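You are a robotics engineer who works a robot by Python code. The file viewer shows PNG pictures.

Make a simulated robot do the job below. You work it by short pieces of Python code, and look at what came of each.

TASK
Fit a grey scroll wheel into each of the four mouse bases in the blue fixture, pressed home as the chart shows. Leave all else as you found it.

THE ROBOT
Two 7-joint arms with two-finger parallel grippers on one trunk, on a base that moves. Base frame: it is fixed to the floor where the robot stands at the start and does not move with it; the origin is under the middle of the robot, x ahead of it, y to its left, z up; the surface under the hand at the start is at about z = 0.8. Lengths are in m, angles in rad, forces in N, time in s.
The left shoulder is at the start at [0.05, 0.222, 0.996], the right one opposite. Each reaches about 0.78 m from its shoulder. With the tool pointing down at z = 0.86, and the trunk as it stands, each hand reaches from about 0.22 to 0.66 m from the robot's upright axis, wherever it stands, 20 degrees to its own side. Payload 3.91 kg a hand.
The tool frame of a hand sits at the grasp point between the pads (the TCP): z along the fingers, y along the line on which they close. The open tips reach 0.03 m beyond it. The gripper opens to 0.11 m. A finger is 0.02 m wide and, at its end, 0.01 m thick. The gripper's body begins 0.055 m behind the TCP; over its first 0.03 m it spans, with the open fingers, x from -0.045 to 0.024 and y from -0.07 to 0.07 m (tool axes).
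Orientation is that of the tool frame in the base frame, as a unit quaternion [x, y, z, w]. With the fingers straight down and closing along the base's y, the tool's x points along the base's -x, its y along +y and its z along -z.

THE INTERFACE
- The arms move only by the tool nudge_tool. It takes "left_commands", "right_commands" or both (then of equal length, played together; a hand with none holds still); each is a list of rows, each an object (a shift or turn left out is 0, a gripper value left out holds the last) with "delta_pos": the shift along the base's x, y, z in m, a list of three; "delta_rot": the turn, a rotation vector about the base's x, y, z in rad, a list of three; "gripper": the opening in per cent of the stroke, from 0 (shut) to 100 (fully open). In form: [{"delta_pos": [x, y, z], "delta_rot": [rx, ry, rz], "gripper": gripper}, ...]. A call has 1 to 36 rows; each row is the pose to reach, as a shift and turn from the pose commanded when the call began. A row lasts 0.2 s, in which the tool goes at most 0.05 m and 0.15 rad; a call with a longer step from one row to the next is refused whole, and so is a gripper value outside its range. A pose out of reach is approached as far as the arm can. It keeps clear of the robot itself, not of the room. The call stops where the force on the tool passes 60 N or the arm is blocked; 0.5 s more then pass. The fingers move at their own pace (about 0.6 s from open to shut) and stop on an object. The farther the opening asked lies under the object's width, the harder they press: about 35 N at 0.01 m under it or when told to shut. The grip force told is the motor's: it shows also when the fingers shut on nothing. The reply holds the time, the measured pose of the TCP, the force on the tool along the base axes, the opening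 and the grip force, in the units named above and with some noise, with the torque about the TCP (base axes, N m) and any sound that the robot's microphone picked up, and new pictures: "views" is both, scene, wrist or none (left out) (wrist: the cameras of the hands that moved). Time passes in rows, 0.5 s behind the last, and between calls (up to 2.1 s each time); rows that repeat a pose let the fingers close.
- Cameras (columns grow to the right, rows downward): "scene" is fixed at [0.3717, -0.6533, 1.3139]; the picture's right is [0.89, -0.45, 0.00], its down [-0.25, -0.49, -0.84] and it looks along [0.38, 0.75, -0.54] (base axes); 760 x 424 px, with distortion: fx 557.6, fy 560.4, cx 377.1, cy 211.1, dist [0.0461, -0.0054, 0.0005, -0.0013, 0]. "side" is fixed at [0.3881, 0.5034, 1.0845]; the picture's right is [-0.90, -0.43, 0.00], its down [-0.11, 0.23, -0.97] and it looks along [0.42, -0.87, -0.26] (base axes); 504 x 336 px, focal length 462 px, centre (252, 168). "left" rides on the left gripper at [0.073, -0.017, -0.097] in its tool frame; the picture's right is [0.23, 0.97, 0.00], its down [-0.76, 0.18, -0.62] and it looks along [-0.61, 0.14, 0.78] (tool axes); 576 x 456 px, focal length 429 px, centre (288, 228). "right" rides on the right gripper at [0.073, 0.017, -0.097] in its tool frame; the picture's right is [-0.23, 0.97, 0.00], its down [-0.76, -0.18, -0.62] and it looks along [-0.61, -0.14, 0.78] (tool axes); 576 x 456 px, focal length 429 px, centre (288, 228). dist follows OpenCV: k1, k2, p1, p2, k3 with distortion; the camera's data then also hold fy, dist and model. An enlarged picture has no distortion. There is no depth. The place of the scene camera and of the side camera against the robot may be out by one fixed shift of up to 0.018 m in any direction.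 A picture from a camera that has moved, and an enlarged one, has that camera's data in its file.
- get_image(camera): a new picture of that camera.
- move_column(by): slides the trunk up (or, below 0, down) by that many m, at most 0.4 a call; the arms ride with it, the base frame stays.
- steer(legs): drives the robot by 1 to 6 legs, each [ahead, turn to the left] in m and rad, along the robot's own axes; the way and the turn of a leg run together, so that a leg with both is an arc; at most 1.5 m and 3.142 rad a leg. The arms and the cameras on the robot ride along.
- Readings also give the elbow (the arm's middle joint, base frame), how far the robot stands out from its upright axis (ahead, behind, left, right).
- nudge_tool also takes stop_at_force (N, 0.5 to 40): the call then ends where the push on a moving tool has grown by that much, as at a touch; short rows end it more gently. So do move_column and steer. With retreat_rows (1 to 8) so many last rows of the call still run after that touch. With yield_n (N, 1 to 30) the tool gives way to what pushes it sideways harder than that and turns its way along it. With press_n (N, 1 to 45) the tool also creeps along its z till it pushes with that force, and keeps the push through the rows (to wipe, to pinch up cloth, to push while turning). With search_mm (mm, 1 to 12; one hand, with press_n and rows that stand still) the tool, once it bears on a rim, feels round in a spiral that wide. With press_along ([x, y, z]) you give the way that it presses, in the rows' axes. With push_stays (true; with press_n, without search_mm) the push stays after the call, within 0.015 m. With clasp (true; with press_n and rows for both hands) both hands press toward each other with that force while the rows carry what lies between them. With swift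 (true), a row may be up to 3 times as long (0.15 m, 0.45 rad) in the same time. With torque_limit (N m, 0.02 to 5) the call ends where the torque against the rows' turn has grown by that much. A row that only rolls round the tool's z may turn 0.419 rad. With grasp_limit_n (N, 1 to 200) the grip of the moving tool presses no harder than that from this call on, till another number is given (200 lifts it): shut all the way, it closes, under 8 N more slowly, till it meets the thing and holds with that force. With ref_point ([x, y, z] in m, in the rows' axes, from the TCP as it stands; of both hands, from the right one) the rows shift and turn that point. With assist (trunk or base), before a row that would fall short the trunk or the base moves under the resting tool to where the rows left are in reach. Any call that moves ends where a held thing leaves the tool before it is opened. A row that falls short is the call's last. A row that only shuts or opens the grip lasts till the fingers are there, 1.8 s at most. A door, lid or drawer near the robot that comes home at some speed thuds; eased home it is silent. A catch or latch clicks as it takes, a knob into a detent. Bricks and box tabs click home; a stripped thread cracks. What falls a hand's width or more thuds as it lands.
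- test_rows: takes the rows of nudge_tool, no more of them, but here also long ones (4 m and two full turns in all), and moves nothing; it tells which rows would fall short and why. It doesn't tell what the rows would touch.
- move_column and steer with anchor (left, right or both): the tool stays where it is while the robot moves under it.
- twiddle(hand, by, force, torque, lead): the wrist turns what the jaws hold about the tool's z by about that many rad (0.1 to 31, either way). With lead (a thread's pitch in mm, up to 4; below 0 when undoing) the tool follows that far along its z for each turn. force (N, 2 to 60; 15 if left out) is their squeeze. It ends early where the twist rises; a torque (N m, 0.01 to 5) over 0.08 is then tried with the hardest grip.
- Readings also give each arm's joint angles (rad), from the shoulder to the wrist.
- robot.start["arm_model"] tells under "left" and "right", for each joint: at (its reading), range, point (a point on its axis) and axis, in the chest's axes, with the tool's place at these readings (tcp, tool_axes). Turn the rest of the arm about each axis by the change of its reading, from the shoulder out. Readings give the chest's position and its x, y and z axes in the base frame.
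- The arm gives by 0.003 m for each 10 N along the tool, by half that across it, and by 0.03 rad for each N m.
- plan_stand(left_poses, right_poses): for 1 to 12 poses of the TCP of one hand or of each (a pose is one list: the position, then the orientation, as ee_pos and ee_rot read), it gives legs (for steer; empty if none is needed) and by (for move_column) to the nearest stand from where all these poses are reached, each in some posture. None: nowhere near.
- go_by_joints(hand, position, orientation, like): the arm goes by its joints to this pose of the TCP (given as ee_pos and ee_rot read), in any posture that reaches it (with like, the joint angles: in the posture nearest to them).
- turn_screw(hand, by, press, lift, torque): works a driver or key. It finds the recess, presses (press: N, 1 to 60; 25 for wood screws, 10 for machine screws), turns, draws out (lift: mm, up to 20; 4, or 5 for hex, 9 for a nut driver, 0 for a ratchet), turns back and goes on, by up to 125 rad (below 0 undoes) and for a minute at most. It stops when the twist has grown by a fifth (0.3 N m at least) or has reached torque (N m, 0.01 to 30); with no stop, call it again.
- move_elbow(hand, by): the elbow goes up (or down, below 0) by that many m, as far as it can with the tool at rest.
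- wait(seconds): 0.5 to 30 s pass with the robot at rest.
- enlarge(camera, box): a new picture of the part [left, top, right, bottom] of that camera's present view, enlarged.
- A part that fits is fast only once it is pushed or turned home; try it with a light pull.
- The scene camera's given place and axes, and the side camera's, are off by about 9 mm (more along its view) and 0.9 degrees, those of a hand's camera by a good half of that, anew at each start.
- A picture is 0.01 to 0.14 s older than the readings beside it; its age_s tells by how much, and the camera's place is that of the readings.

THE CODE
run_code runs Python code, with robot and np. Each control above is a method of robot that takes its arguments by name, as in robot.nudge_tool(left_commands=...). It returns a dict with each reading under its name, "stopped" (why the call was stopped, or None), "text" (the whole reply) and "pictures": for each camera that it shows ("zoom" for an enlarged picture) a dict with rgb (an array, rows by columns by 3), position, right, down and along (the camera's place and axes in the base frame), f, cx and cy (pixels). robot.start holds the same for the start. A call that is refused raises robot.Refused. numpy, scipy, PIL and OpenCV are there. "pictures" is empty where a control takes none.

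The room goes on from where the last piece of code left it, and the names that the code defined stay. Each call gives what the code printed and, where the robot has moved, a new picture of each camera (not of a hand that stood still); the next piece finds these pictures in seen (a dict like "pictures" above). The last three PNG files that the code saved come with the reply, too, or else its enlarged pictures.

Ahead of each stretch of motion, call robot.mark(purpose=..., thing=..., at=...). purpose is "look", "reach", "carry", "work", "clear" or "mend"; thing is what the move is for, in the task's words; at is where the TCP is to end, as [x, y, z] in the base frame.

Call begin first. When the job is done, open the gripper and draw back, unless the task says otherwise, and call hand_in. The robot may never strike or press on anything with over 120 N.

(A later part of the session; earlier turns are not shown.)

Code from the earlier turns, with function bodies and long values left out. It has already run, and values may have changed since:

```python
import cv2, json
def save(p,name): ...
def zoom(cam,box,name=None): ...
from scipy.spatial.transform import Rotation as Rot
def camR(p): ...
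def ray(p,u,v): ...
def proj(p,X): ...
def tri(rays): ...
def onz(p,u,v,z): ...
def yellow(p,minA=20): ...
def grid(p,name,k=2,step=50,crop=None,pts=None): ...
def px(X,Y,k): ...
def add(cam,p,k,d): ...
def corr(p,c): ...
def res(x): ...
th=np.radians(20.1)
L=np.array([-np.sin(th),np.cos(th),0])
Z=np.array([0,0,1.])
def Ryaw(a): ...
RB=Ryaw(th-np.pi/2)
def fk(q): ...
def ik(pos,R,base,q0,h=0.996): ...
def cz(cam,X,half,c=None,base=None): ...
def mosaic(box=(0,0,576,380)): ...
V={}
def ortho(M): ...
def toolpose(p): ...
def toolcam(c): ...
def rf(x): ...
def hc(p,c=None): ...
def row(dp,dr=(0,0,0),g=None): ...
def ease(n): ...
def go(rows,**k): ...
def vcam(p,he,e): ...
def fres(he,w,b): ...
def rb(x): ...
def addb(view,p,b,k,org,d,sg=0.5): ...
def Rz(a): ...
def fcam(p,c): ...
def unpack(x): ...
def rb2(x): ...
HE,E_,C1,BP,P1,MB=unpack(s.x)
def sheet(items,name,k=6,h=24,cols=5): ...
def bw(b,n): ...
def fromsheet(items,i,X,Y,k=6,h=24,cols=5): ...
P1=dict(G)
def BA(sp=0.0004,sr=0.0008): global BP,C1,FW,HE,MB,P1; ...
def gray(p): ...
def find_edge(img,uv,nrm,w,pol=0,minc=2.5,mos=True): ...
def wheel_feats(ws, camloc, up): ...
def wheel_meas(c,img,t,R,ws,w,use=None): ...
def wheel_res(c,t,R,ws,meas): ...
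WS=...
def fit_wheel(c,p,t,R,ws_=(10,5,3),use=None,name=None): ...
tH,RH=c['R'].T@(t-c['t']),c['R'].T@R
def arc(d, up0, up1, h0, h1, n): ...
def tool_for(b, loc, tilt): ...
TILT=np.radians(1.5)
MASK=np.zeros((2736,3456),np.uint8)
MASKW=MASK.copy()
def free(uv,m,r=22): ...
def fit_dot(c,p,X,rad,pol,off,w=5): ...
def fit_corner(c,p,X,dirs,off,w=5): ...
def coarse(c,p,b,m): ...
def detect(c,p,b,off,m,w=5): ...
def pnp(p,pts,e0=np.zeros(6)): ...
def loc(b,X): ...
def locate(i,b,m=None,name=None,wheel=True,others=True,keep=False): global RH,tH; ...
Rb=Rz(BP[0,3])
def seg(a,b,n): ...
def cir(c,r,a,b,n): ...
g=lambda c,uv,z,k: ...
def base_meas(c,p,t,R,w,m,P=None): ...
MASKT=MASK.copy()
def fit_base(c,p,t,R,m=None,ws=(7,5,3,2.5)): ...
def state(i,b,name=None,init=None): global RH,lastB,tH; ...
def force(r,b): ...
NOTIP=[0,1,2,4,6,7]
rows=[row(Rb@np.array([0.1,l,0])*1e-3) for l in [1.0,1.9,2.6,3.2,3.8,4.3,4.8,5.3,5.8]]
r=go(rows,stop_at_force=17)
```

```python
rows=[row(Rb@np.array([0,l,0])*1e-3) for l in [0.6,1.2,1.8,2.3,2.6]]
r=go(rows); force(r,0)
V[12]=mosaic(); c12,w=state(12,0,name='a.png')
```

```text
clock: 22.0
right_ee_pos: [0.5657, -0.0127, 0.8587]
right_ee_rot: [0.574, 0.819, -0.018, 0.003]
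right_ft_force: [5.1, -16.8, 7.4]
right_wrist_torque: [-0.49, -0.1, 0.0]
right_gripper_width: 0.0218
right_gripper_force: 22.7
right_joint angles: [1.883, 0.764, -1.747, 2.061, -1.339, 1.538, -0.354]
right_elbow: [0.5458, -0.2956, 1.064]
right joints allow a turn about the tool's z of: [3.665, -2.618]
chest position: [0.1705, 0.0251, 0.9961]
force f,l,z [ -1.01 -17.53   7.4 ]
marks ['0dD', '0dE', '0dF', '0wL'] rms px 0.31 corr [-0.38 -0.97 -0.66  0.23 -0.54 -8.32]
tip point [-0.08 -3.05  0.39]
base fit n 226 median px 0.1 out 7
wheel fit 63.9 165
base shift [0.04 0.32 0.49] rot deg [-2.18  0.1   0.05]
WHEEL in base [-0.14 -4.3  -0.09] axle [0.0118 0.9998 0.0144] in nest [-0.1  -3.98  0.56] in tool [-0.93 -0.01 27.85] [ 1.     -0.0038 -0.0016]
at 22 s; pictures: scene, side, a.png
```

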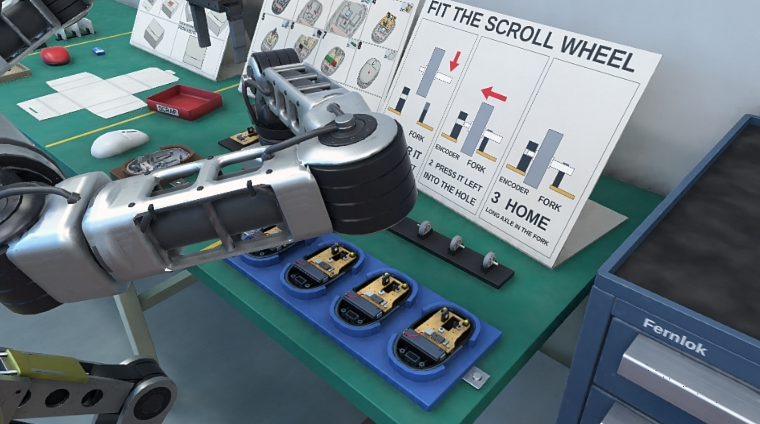

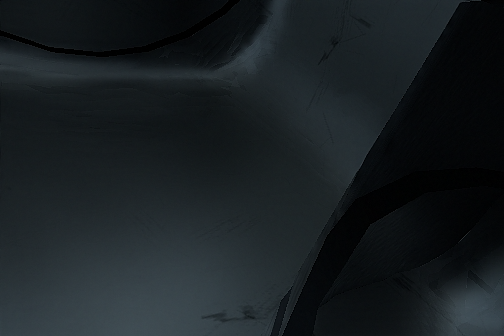

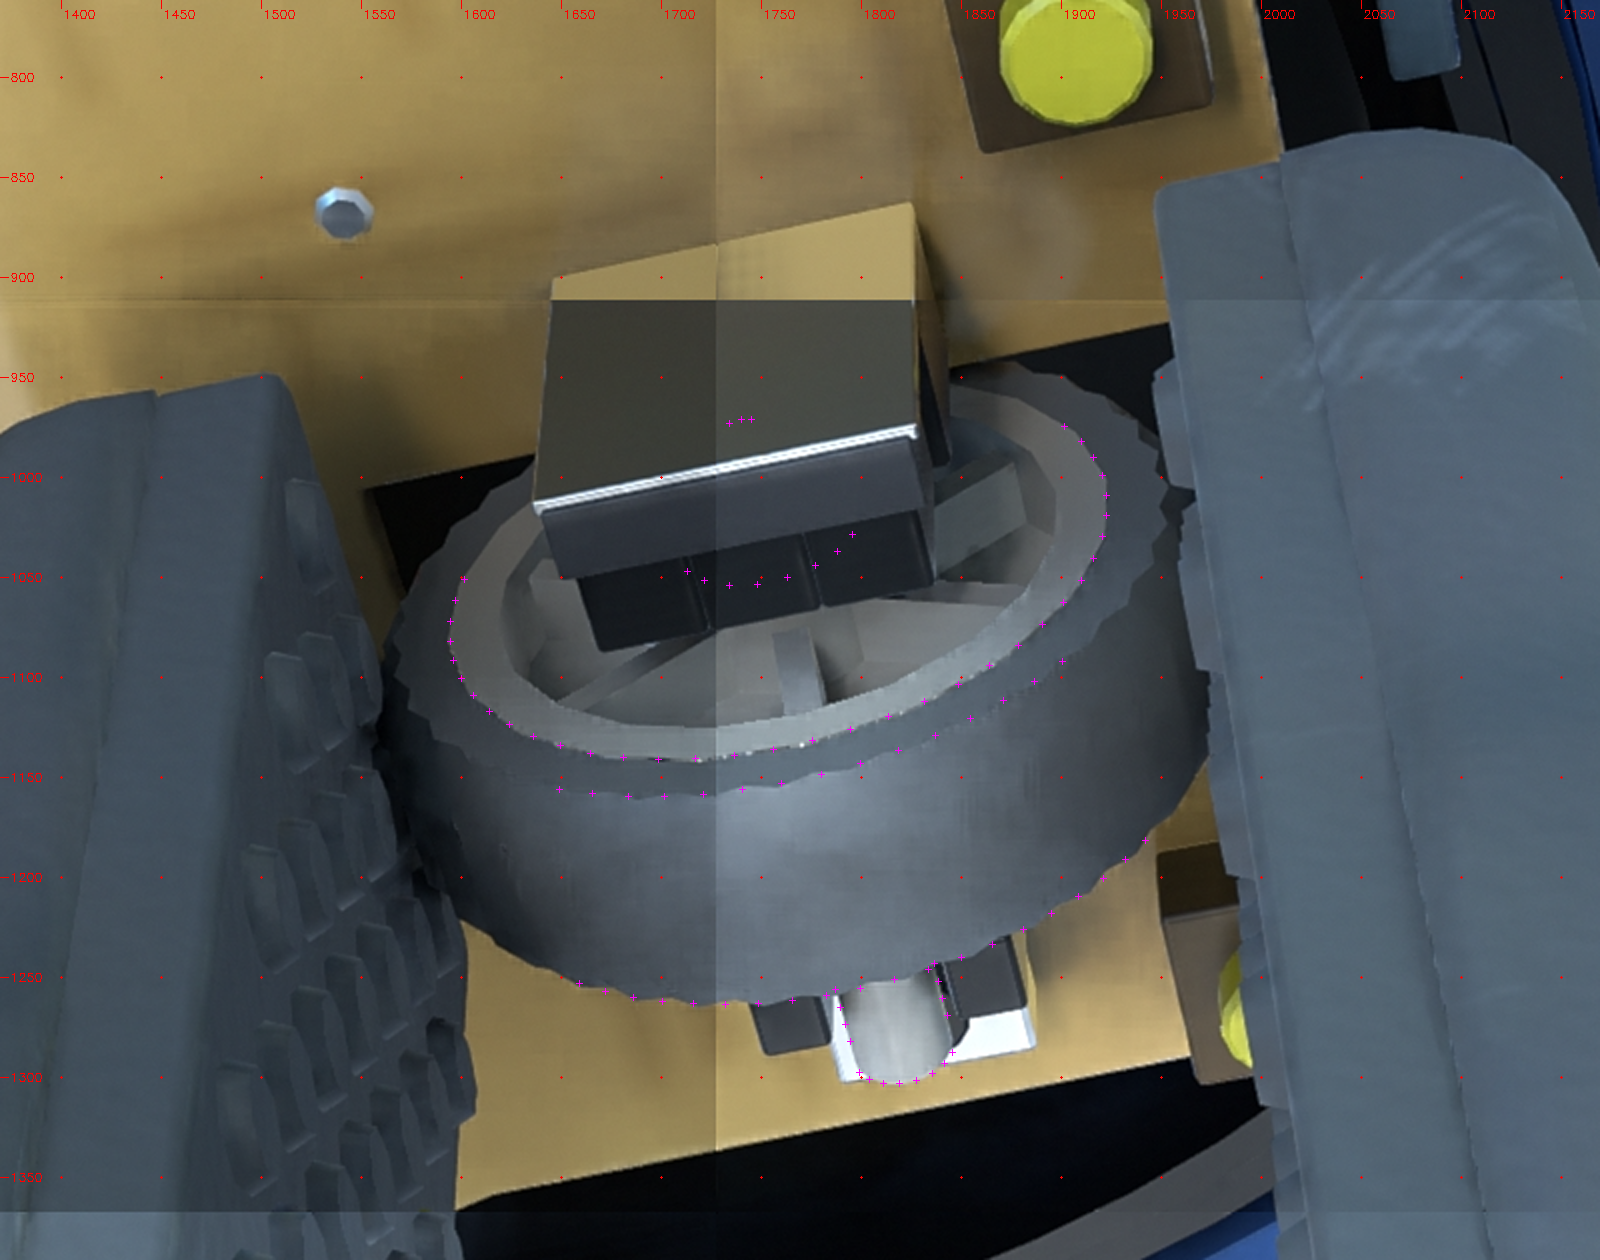

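```python
robot.mark(purpose='work',thing='grey scroll wheel 1, light pull to check the fit',at=[float(a) for a in tool_for(0,[0,-0.0052,0],TILT)[0]])
rows=[row(Rb@np.array([0,-9.6*e,0])*1e-3) for e in ease(7)]
r=go(rows); force(r,0)
V[13]=mosaic(); c13,w=state(13,0,name='a.png')
```

```text
clock: 23.6
right_ee_pos: [0.566, -0.0134, 0.8581]
right_ee_rot: [0.574, 0.819, -0.011, -0.007]
right_ft_force: [0.3, 2.6, 2.7]
right_wrist_torque: [0.08, -0.04, -0.06]
right_gripper_width: 0.0218
right_gripper_force: 22.7
right_joint angles: [1.876, 0.791, -1.742, 2.068, -1.339, 1.522, -0.374]
right_elbow: [0.5442, -0.3001, 1.0599]
right joints allow a turn about the tool's z of: [3.665, -2.618]
chest position: [0.1692, 0.0249, 0.9955]
force f,l,z [1.18 2.34 2.7 ]
marks ['0dD', '0dE', '0dF'] rms px 0.18 corr [ -1.01  -1.02  -1.25   0.17  -0.65 -11.82]
tip point [-0.19 -3.64 -0.92]
base fit n 225 median px 0.13 out 14
wheel fit 68.5 165
base shift [-0.08 -0.32 -0.77] rot deg [-0.03  0.91 -0.34]
WHEEL in base [-0.1  -4.21  0.01] axle [0.0049 1.     0.005 ] in nest [-0.2  -4.54 -0.76] in tool [-0.89 -0.01 27.83] [ 1.     -0.0039 -0.0038]
at 24 s; pictures: scene, side, a.png
```

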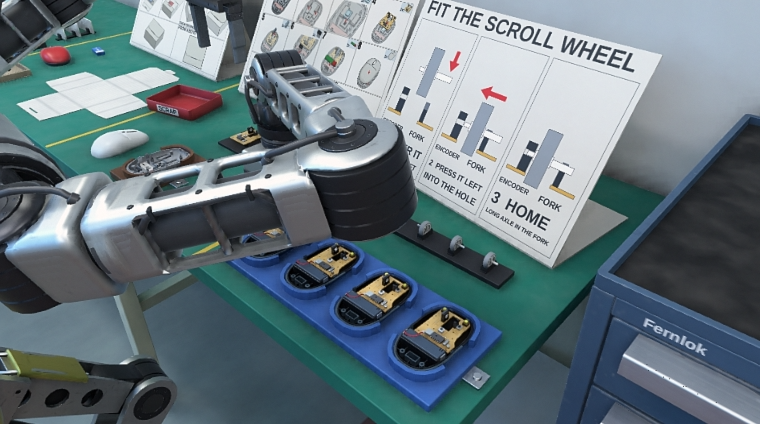

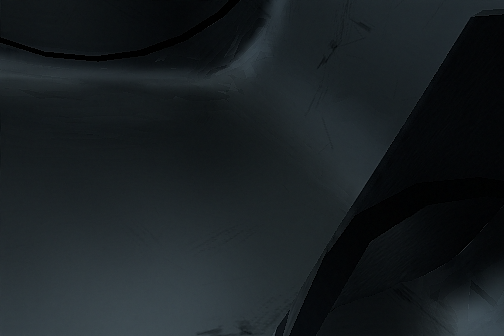

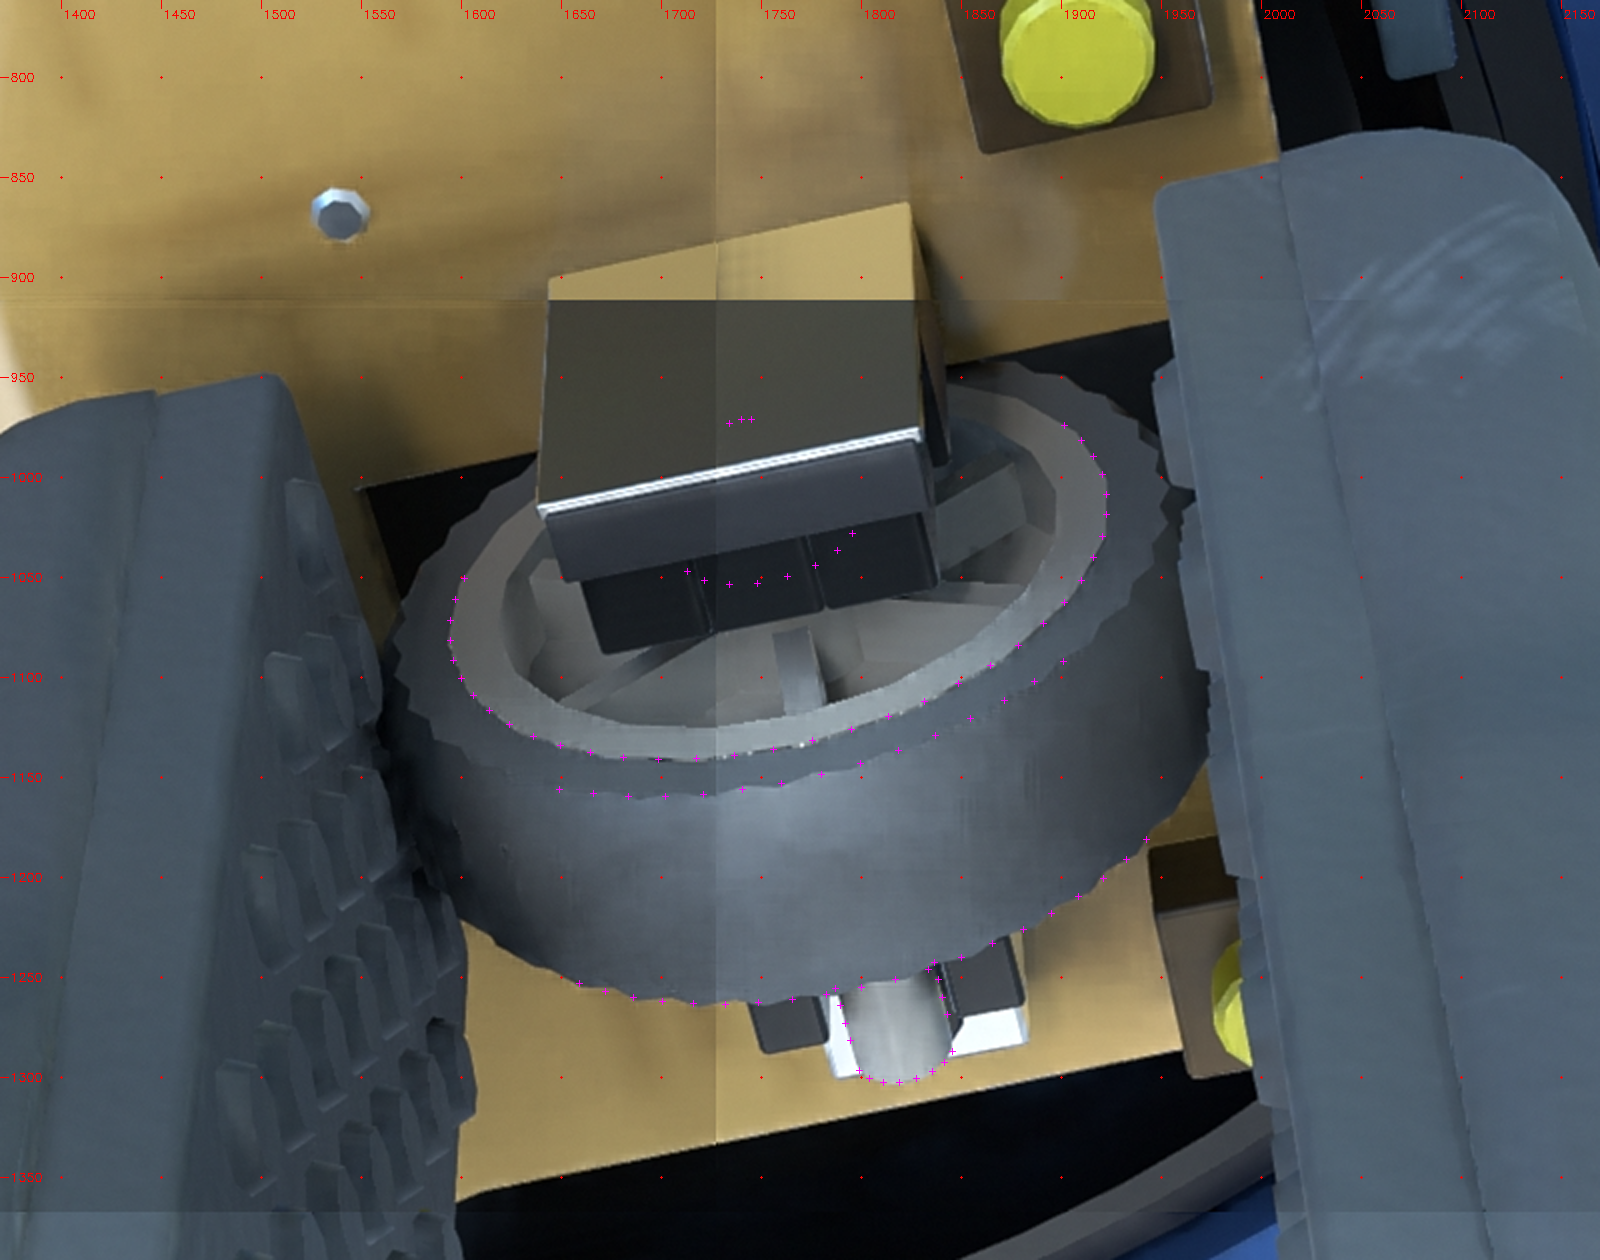

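```python
robot.mark(purpose='clear',thing='grey scroll wheel 1',at=[float(a) for a in tool_for(0,[0,-0.0042,0.018],TILT)[0]])
d0=Rb@np.array([0,0.8,0.6])*1e-3
rows=[row(d0),row(d0*1.05,g=28),row(d0*1.1,g=28)]+[row(d0*1.1+Z*0.018*e,g=28+4*e) for e in ease(4)]
r=go(rows); force(r,0)
def seated(i,b,name=None,m=None):
    p=V[i]; m=MASK if m is None else m; c=locate(i,b,wheel=False,m=m)
    tb,Rb_=fit_base(c,p,BP[b,:3],Rz(BP[b,3]),m=m)
    t,R=fit_wheel(c,p,tb+Rb_@[0,-0.0042,0],Rb_,use=NOTIP,name=name)
    print('base shift',np.round(loc(b,tb)*1e3,2),'rot deg',np.round(np.degrees(Rot.from_matrix(Rz(BP[b,3]).T@Rb_).as_rotvec()),2))
    print('WHEEL in base',np.round(Rb_.T@(t-tb)*1e3,2),'axle',Rb_.T@R[:,1]); return c
V[14]=mosaic(); c14=seated(14,0,'a.png')
```

```text
clock: 25.5
right_ee_pos: [0.5663, -0.0147, 0.8748]
right_ee_rot: [0.573, 0.819, -0.011, -0.007]
right_ft_force: [0.0, 0.4, -0.4]
right_wrist_torque: [0.01, 0.01, 0.0]
right_gripper_width: 0.0337
right_gripper_force: 0.0
right_joint angles: [1.904, 0.792, -1.714, 2.059, -1.299, 1.557, -0.379]
right_elbow: [0.5398, -0.3001, 1.0682]
right joints allow a turn about the tool's z of: [3.665, -2.618]
chest position: [0.1692, 0.0247, 0.9955]
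force f,l,z [ 0.14  0.38 -0.4 ]
marks ['0dC', '0dD', '0dE', '0dF', '0wL', '0sFL', '1dA', '1dB', '1dC', '1dD', '1dE', '1wL'] rms px 0.34 corr [-0.12 -0.07 -0.25 -0.36  0.19  0.57]
tip point [-0.91 -4.11 17.13]
base fit n 253 median px 0.09 out 7
wheel fit 63.8 162
base shift [-0.   -0.03 -0.06] rot deg [-0.03  0.14 -0.08]
WHEEL in base [-0.08 -4.25 -0.01] axle [0.003  1.     0.0075]
at 26 s; pictures: scene, right, side, a.png
```

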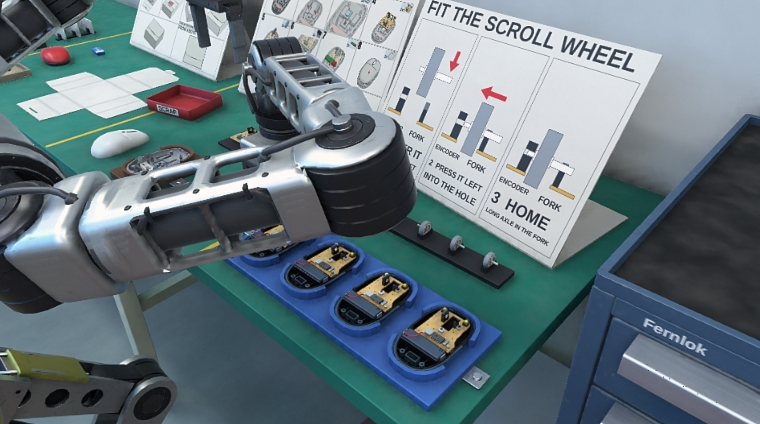

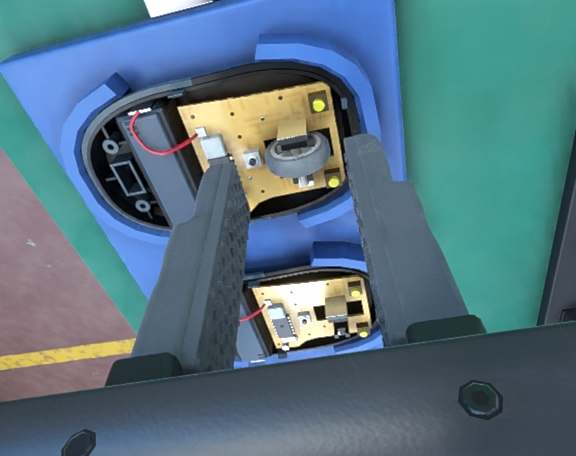

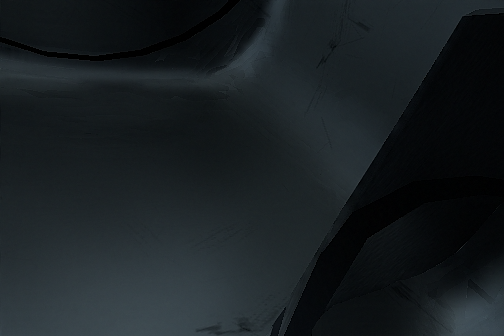

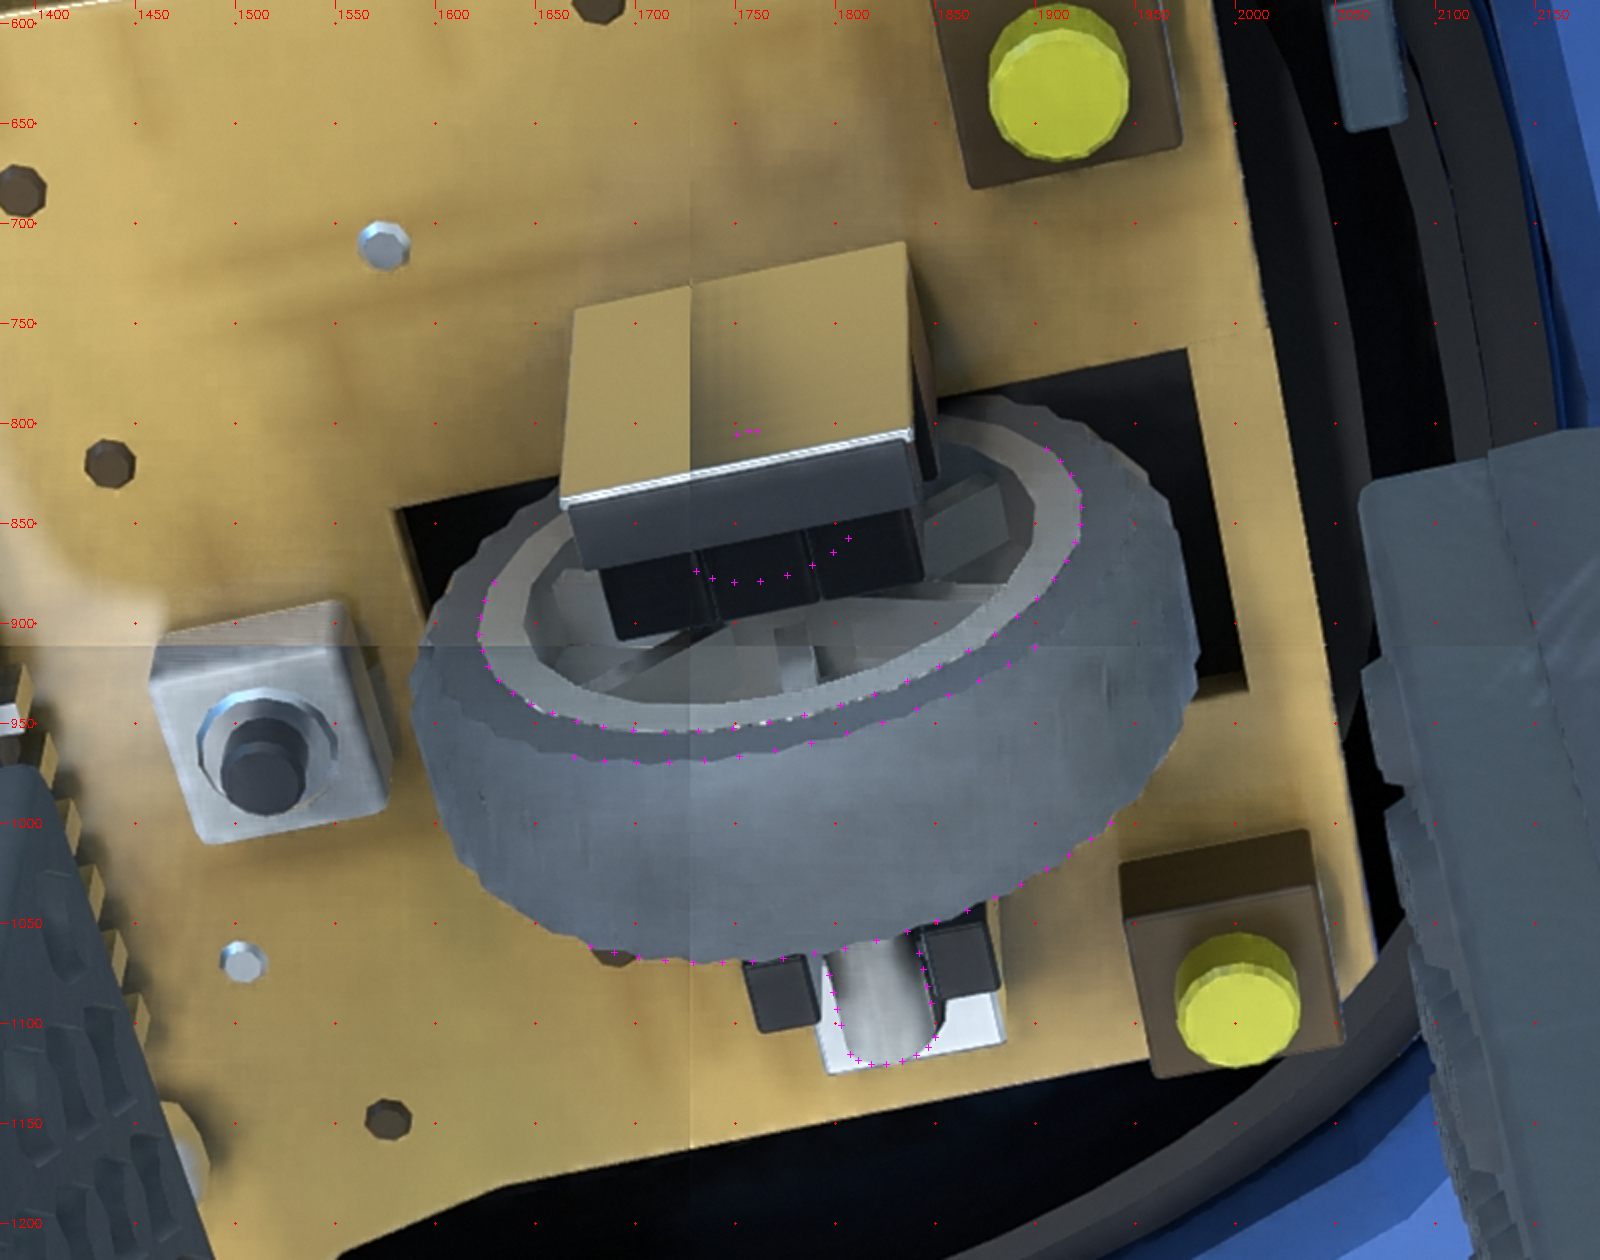

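```python
WC={4:P1['s4']-L*0.0074,5:P1['s5']-L*0.0074,3:P1['l3']-L*0.01368,2:P1['l2']-L*0.01368}
RP=RB.as_matrix(); GRIP=np.array([-0.0008,0,0.0277])
def reach_wheel(c,k,n=16,grip=GRIP):
    t=WC[k]-RP@grip; robot.mark(purpose='reach',thing='next grey scroll wheel',at=[float(a) for a in t])
    dr=Rot.from_matrix(RP@c['R'].T).as_rotvec(); P,u=arc(t+Z*0.003-c['t'],0.001,0.014,0.025,0.035,n)
    return go([row(p,dr*a) for p,a in zip(P,u)])
def coarse_wheel(c,p,t,R,ws=None):
    ws=WS if ws is None else ws
    g=cv2.GaussianBlur(p['rgb'].astype(np.float32).mean(2),(0,0),2); gx=cv2.Sobel(g,-1,1,0);gy=cv2.Sobel(g,-1,0,1); Sx=0
    for k,(P,T,N,pol,sg) in enumerate(wheel_feats(ws,R.T@(c['position']-t),None)):
        if k>1: continue
        W=t+P@R.T*1e-3; uv=proj(c,W); tt=proj(c,W+T@R.T*1e-5)-uv; n=np.stack([-tt[:,1],tt[:,0]],1); n/=np.linalg.norm(n,axis=1)[:,None]; n*=np.sign(((proj(c,W+N@R.T*1e-5)-uv)*n).sum(1))[:,None]
        for (u,v),nn in zip(np.round(uv).astype(int),n):
            d=gx[v-55:v+56,u-55:u+56]*nn[0]+gy[v-55:v+56,u-55:u+56]*nn[1]; Sx=Sx+np.clip(-d if pol else abs(d),-15,15)
    j,i=np.unravel_index(Sx.argmax(),Sx.shape); u,v=proj(c,t); return onz(c,u+i-55,v+j-55,t[2])
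def see_wheel(i,t0,name=None):
    global tH,RH
    p=V[i]; c=vcam(p,HE,np.zeros(6)); t=coarse_wheel(c,p,t0,Rz(th)); t,R=fit_wheel(c,p,t,Rz(th),ws_=(8,5,3),name=name)
    tH,RH=c['R'].T@(t-c['t']),c['R'].T@R; print('wheel world',t,R[:,1],'in tool',np.round(tH*1e3,2),RH[:,1]); return c
r=reach_wheel(c14,4)
V[15]=mosaic(); c15=see_wheel(15,WC[4],'a.png')
```

```text
clock: 29.1
right_ee_pos: [0.7577, -0.1534, 0.8527]
right_ee_rot: [0.572, 0.82, 0.0, 0.001]
right_ft_force: [-0.6, 1.7, -0.4]
right_wrist_torque: [-0.01, 0.01, 0.03]
right_gripper_width: 0.0337
right_gripper_force: 0.1
right_joint angles: [1.792, 0.922, -1.761, 1.381, -1.44, 1.585, -1.182]
right_elbow: [0.5328, -0.3328, 1.0337]
right joints allow a turn about the tool's z of: [4.189, -1.745]
chest position: [0.1693, 0.0247, 0.995]
wheel fit 56.2 187
wheel world [ 0.7576 -0.1538  0.8218] [-0.3459  0.9383  0.004 ] in tool [-0.71 -0.77 30.92] [ 1.     -0.0021 -0.0052]
at 29 s; pictures: scene, right, side, a.png
```

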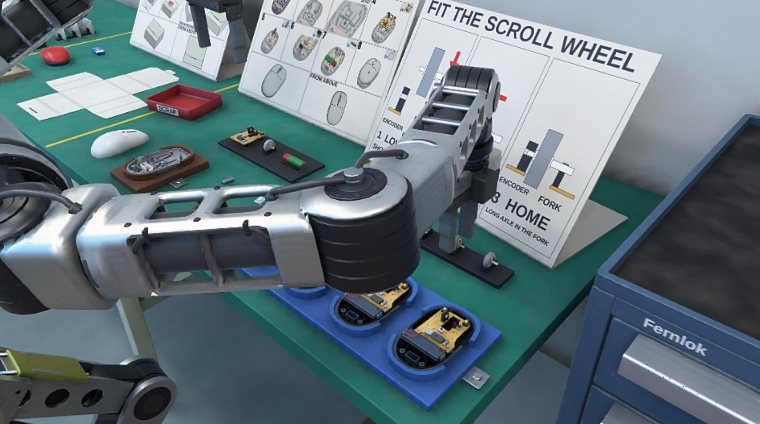

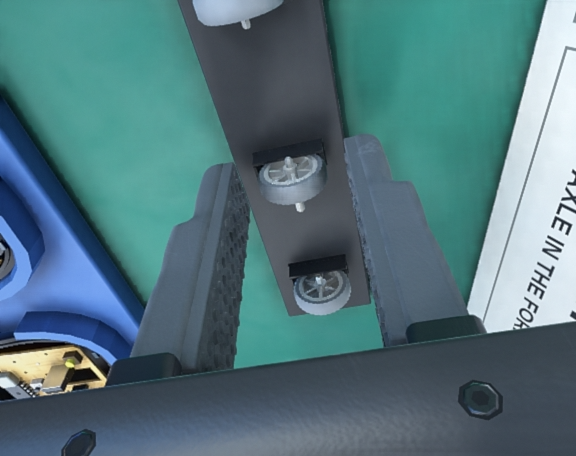

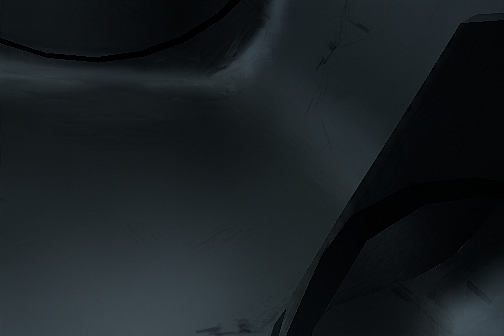

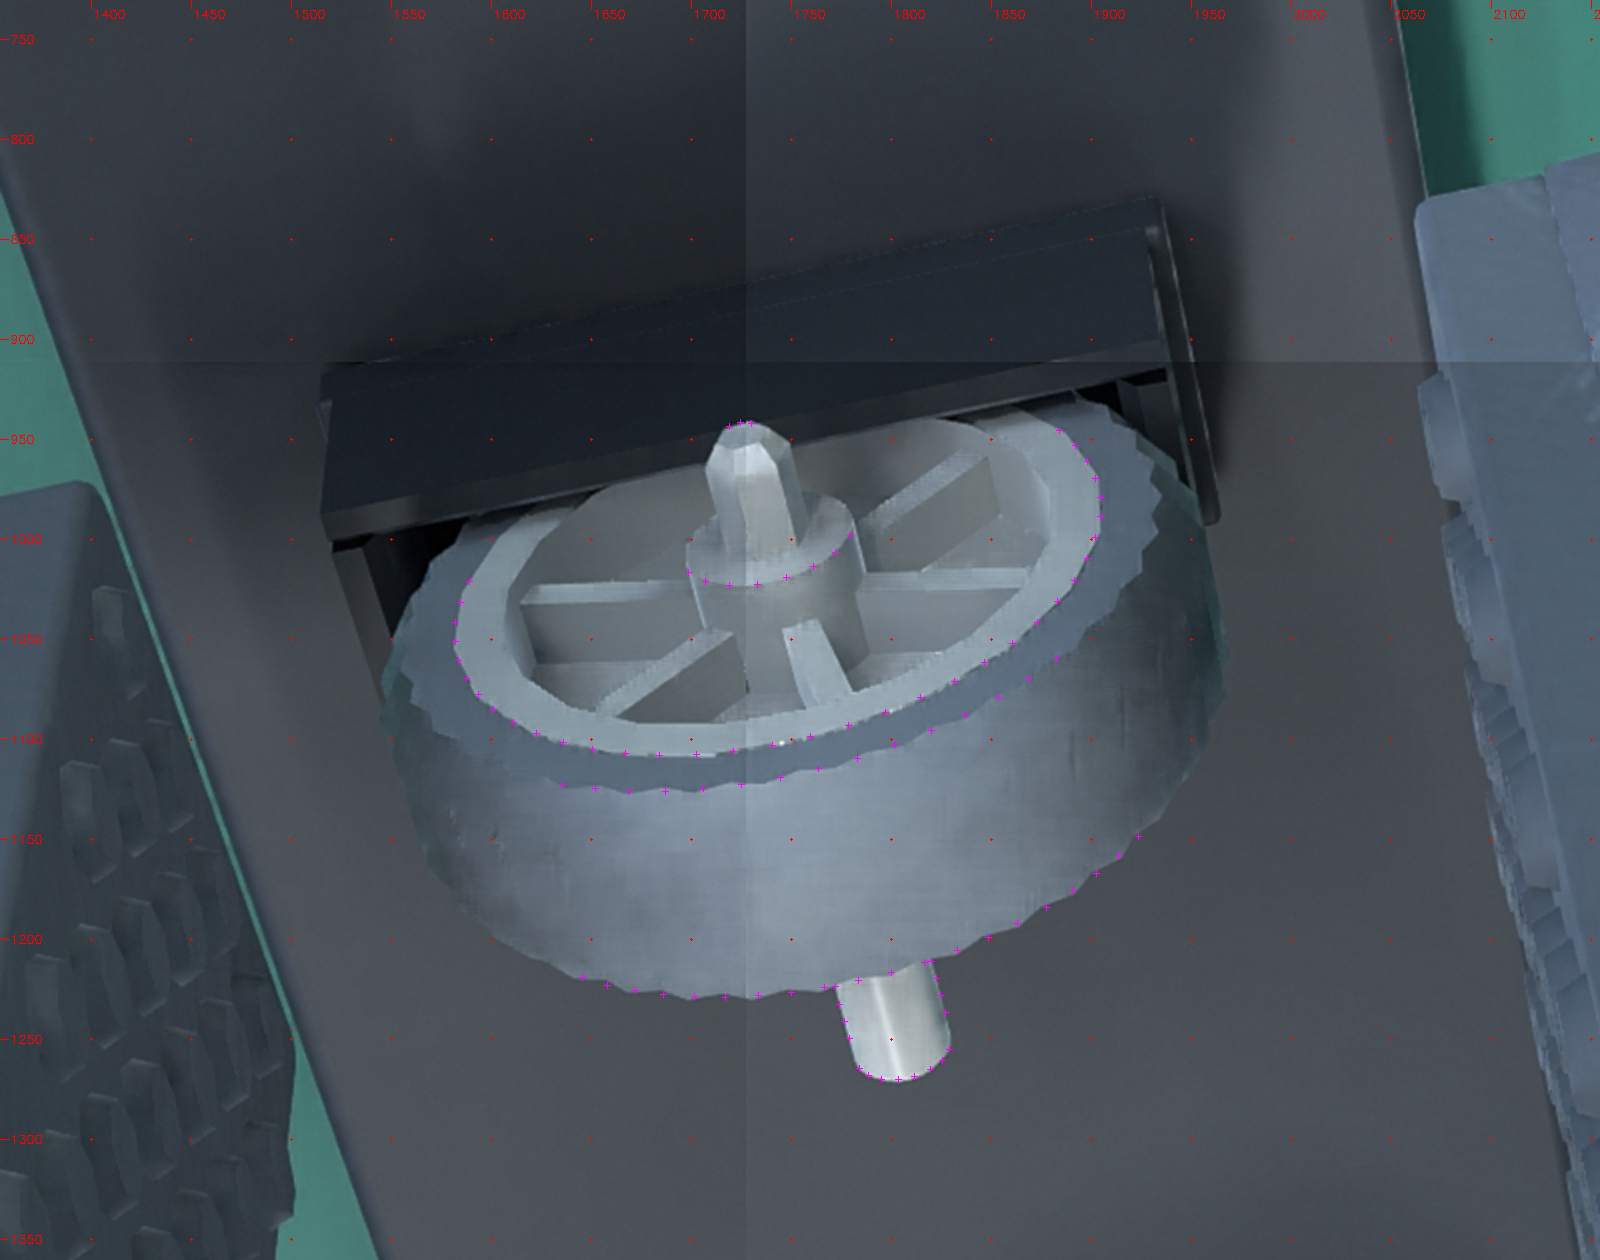

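```python
def grip_wheel(c,grip=GRIP):
    d=c['R']@((tH-grip)*[0.85,0.8,1]); return go([row(d*.35,g=30),row(d*.8,g=27),row(d,g=27),row(d,g=0)],grasp_limit_n=25)
r=grip_wheel(c15)
V[16]=mosaic(); c16=see_wheel(16,WC[4],'a.png')
```

```text
clock: 30.5
right_ee_pos: [0.7559, -0.1543, 0.8487]
right_ee_rot: [0.572, 0.82, 0.0, 0.001]
right_ft_force: [1.0, -0.8, 0.6]
right_wrist_torque: [-0.02, 0.0, -0.02]
right_gripper_width: 0.0216
right_gripper_force: 20.3
right_joint angles: [1.787, 0.927, -1.761, 1.389, -1.442, 1.58, -1.178]
right_elbow: [0.5294, -0.3339, 1.0352]
right joints allow a turn about the tool's z of: [4.189, -1.745]
chest position: [0.1693, 0.0247, 0.995]
wheel fit 64.3 181
wheel world [ 0.7561 -0.1543  0.8223] [-0.3437  0.9391  0.0004] in tool [-0.6  -0.02 27.7 ] [ 1. -0.  0.]
at 31 s; pictures: scene, right, side, a.png
```

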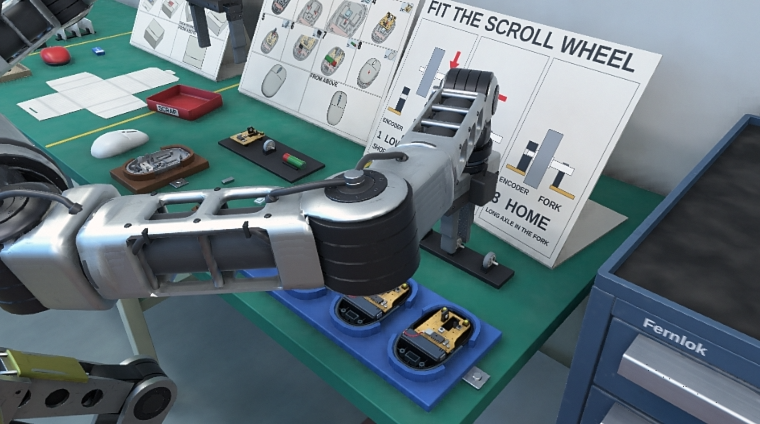

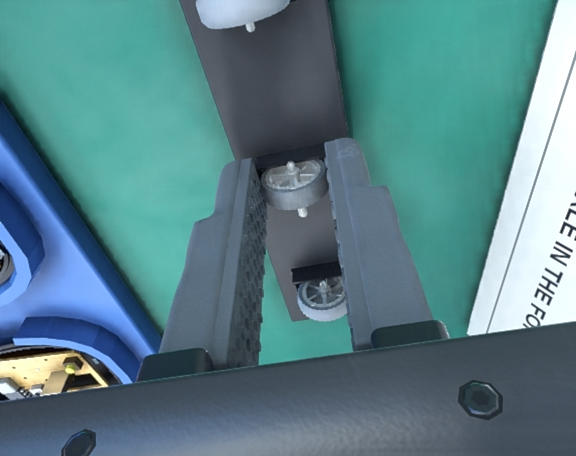

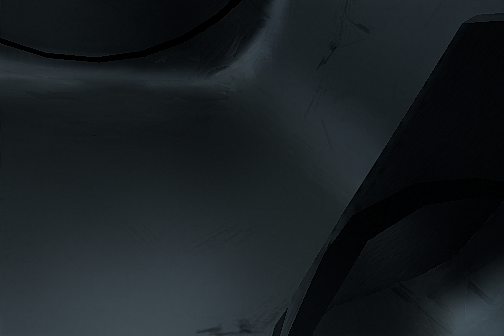

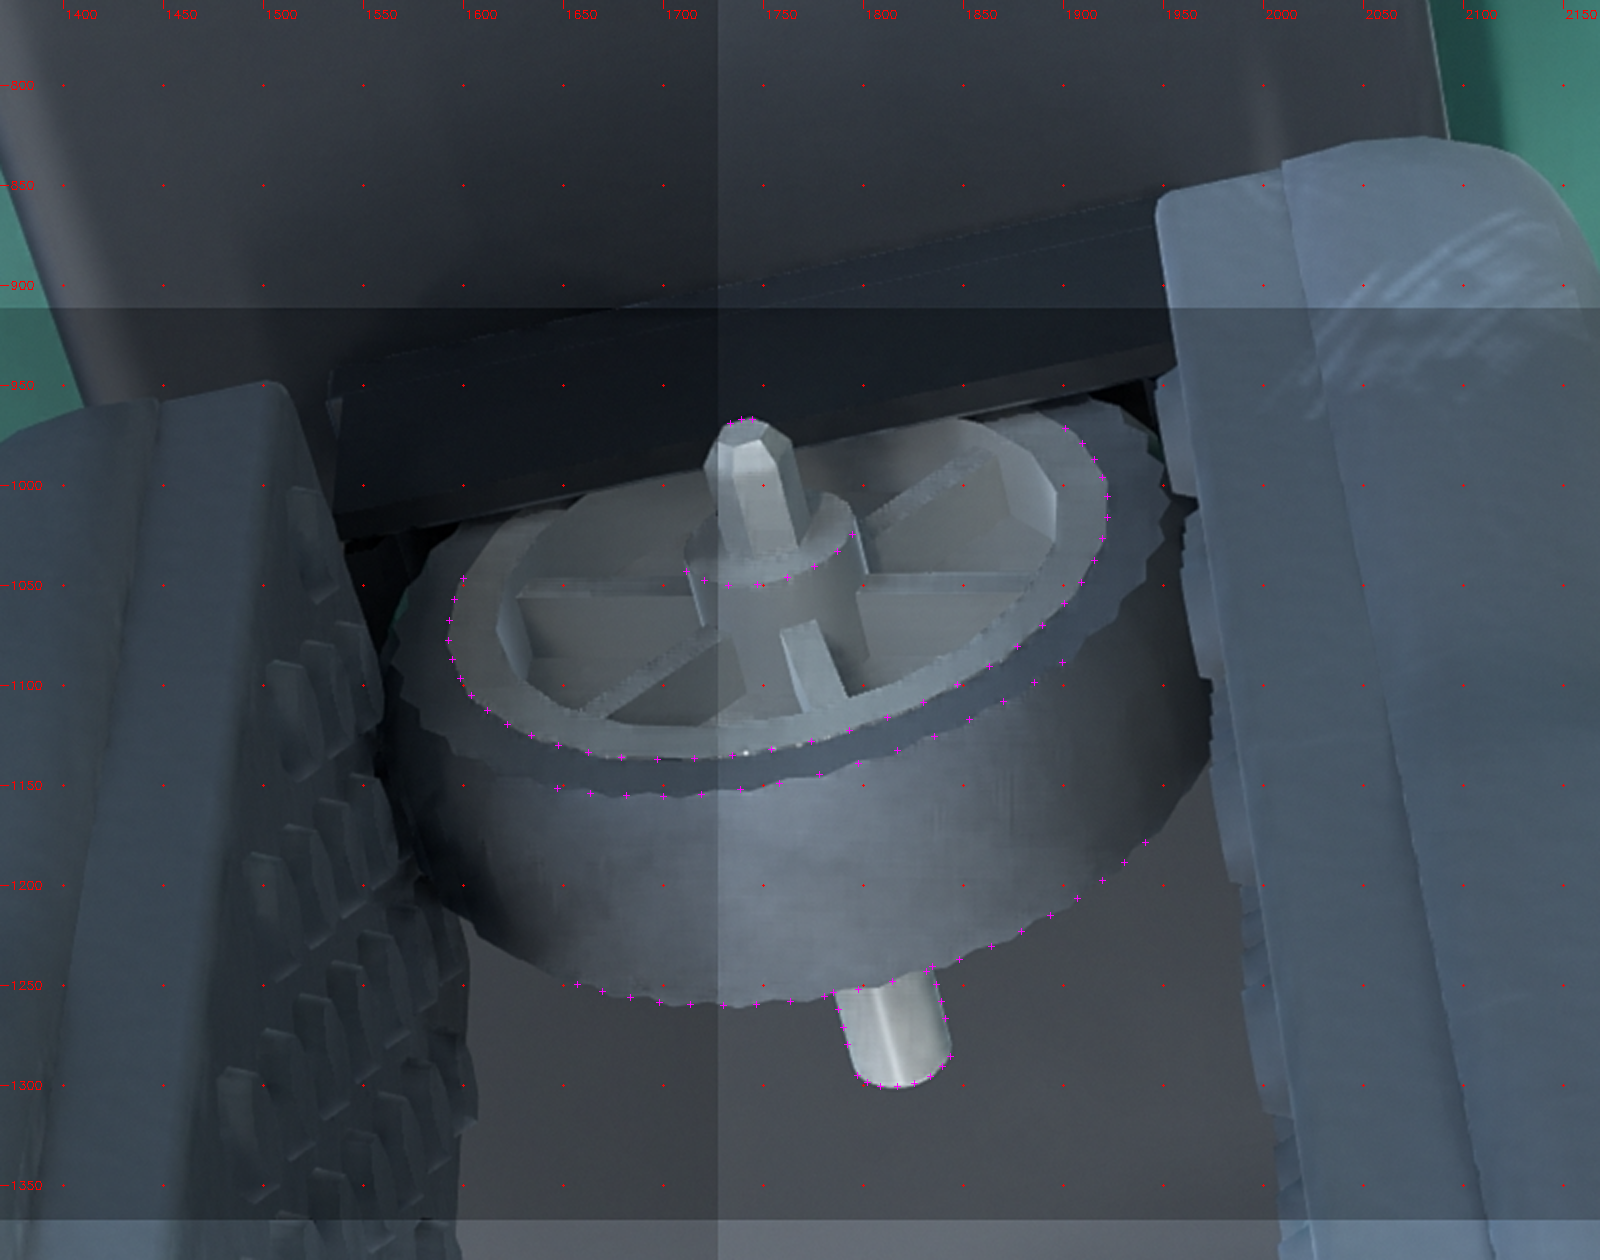

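```python
def carry(c,k,b,lab,n=13):
    t0=0.75*(WC[k]-c['R']@tH)+0.25*c['t']; t,R=tool_for(b,[0,-0.0080,0.0145],TILT)
    dr=Rot.from_matrix(R@c['R'].T).as_rotvec(); P,u=arc(t-t0,0.010,0.003,0.04,0.027,n)
    robot.mark(purpose='carry',thing=lab,at=[float(a) for a in tool_for(b,[0,-0.00815,0],TILT)[0]])
    return go([row(p,dr*a) for p,a in zip(P,u)])
r=carry(c16,4,2,'grey scroll wheel to mouse base 3')
V[17]=mosaic(); c17,w=locate(17,2,name='a.png')
tb,Rb_=fit_base(c17,V[17],BP[2,:3],Rz(BP[2,3]),MASKW); print(Rb_.T@(c17['t']+c17['R']@tH-tb)*1e3)
```

```text
clock: 33.4
right_ee_pos: [0.6329, -0.1932, 0.8739]
right_ee_rot: [0.572, 0.82, -0.012, -0.006]
right_ft_force: [0.0, -0.3, 0.2]
right_wrist_torque: [-0.01, -0.03, 0.02]
right_gripper_width: 0.0216
right_gripper_force: 20.4
right_joint angles: [1.918, 1.293, -1.745, 1.95, -1.412, 1.709, -0.97]
right_elbow: [0.4559, -0.4128, 1.0289]
right joints allow a turn about the tool's z of: [3.84, -1.92]
chest position: [0.1693, 0.0247, 0.9957]
marks ['2dC', '2dD', '2dE', '2dF', '2wL', '2sFL', '3dA', '3dB', '3dC', '3dD', '3dE', '3wL'] rms px 0.34 corr [-0.28 -0.98 -0.92  0.03  0.06  0.37]
tip point [-0.2  -8.23 15.32]
wheel fit 63.3 182
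wheel in base [-0.22 -8.84 15.59] axle [ 0.0008  1.     -0.003 ] in tool [-0.61 -0.02 27.73] [1.     0.0002 0.    ]
base fit n 237 median px 0.12 out 4
[-0.2362 -8.8324 15.6225]
at 33 s; pictures: scene, right, side, a.png
```

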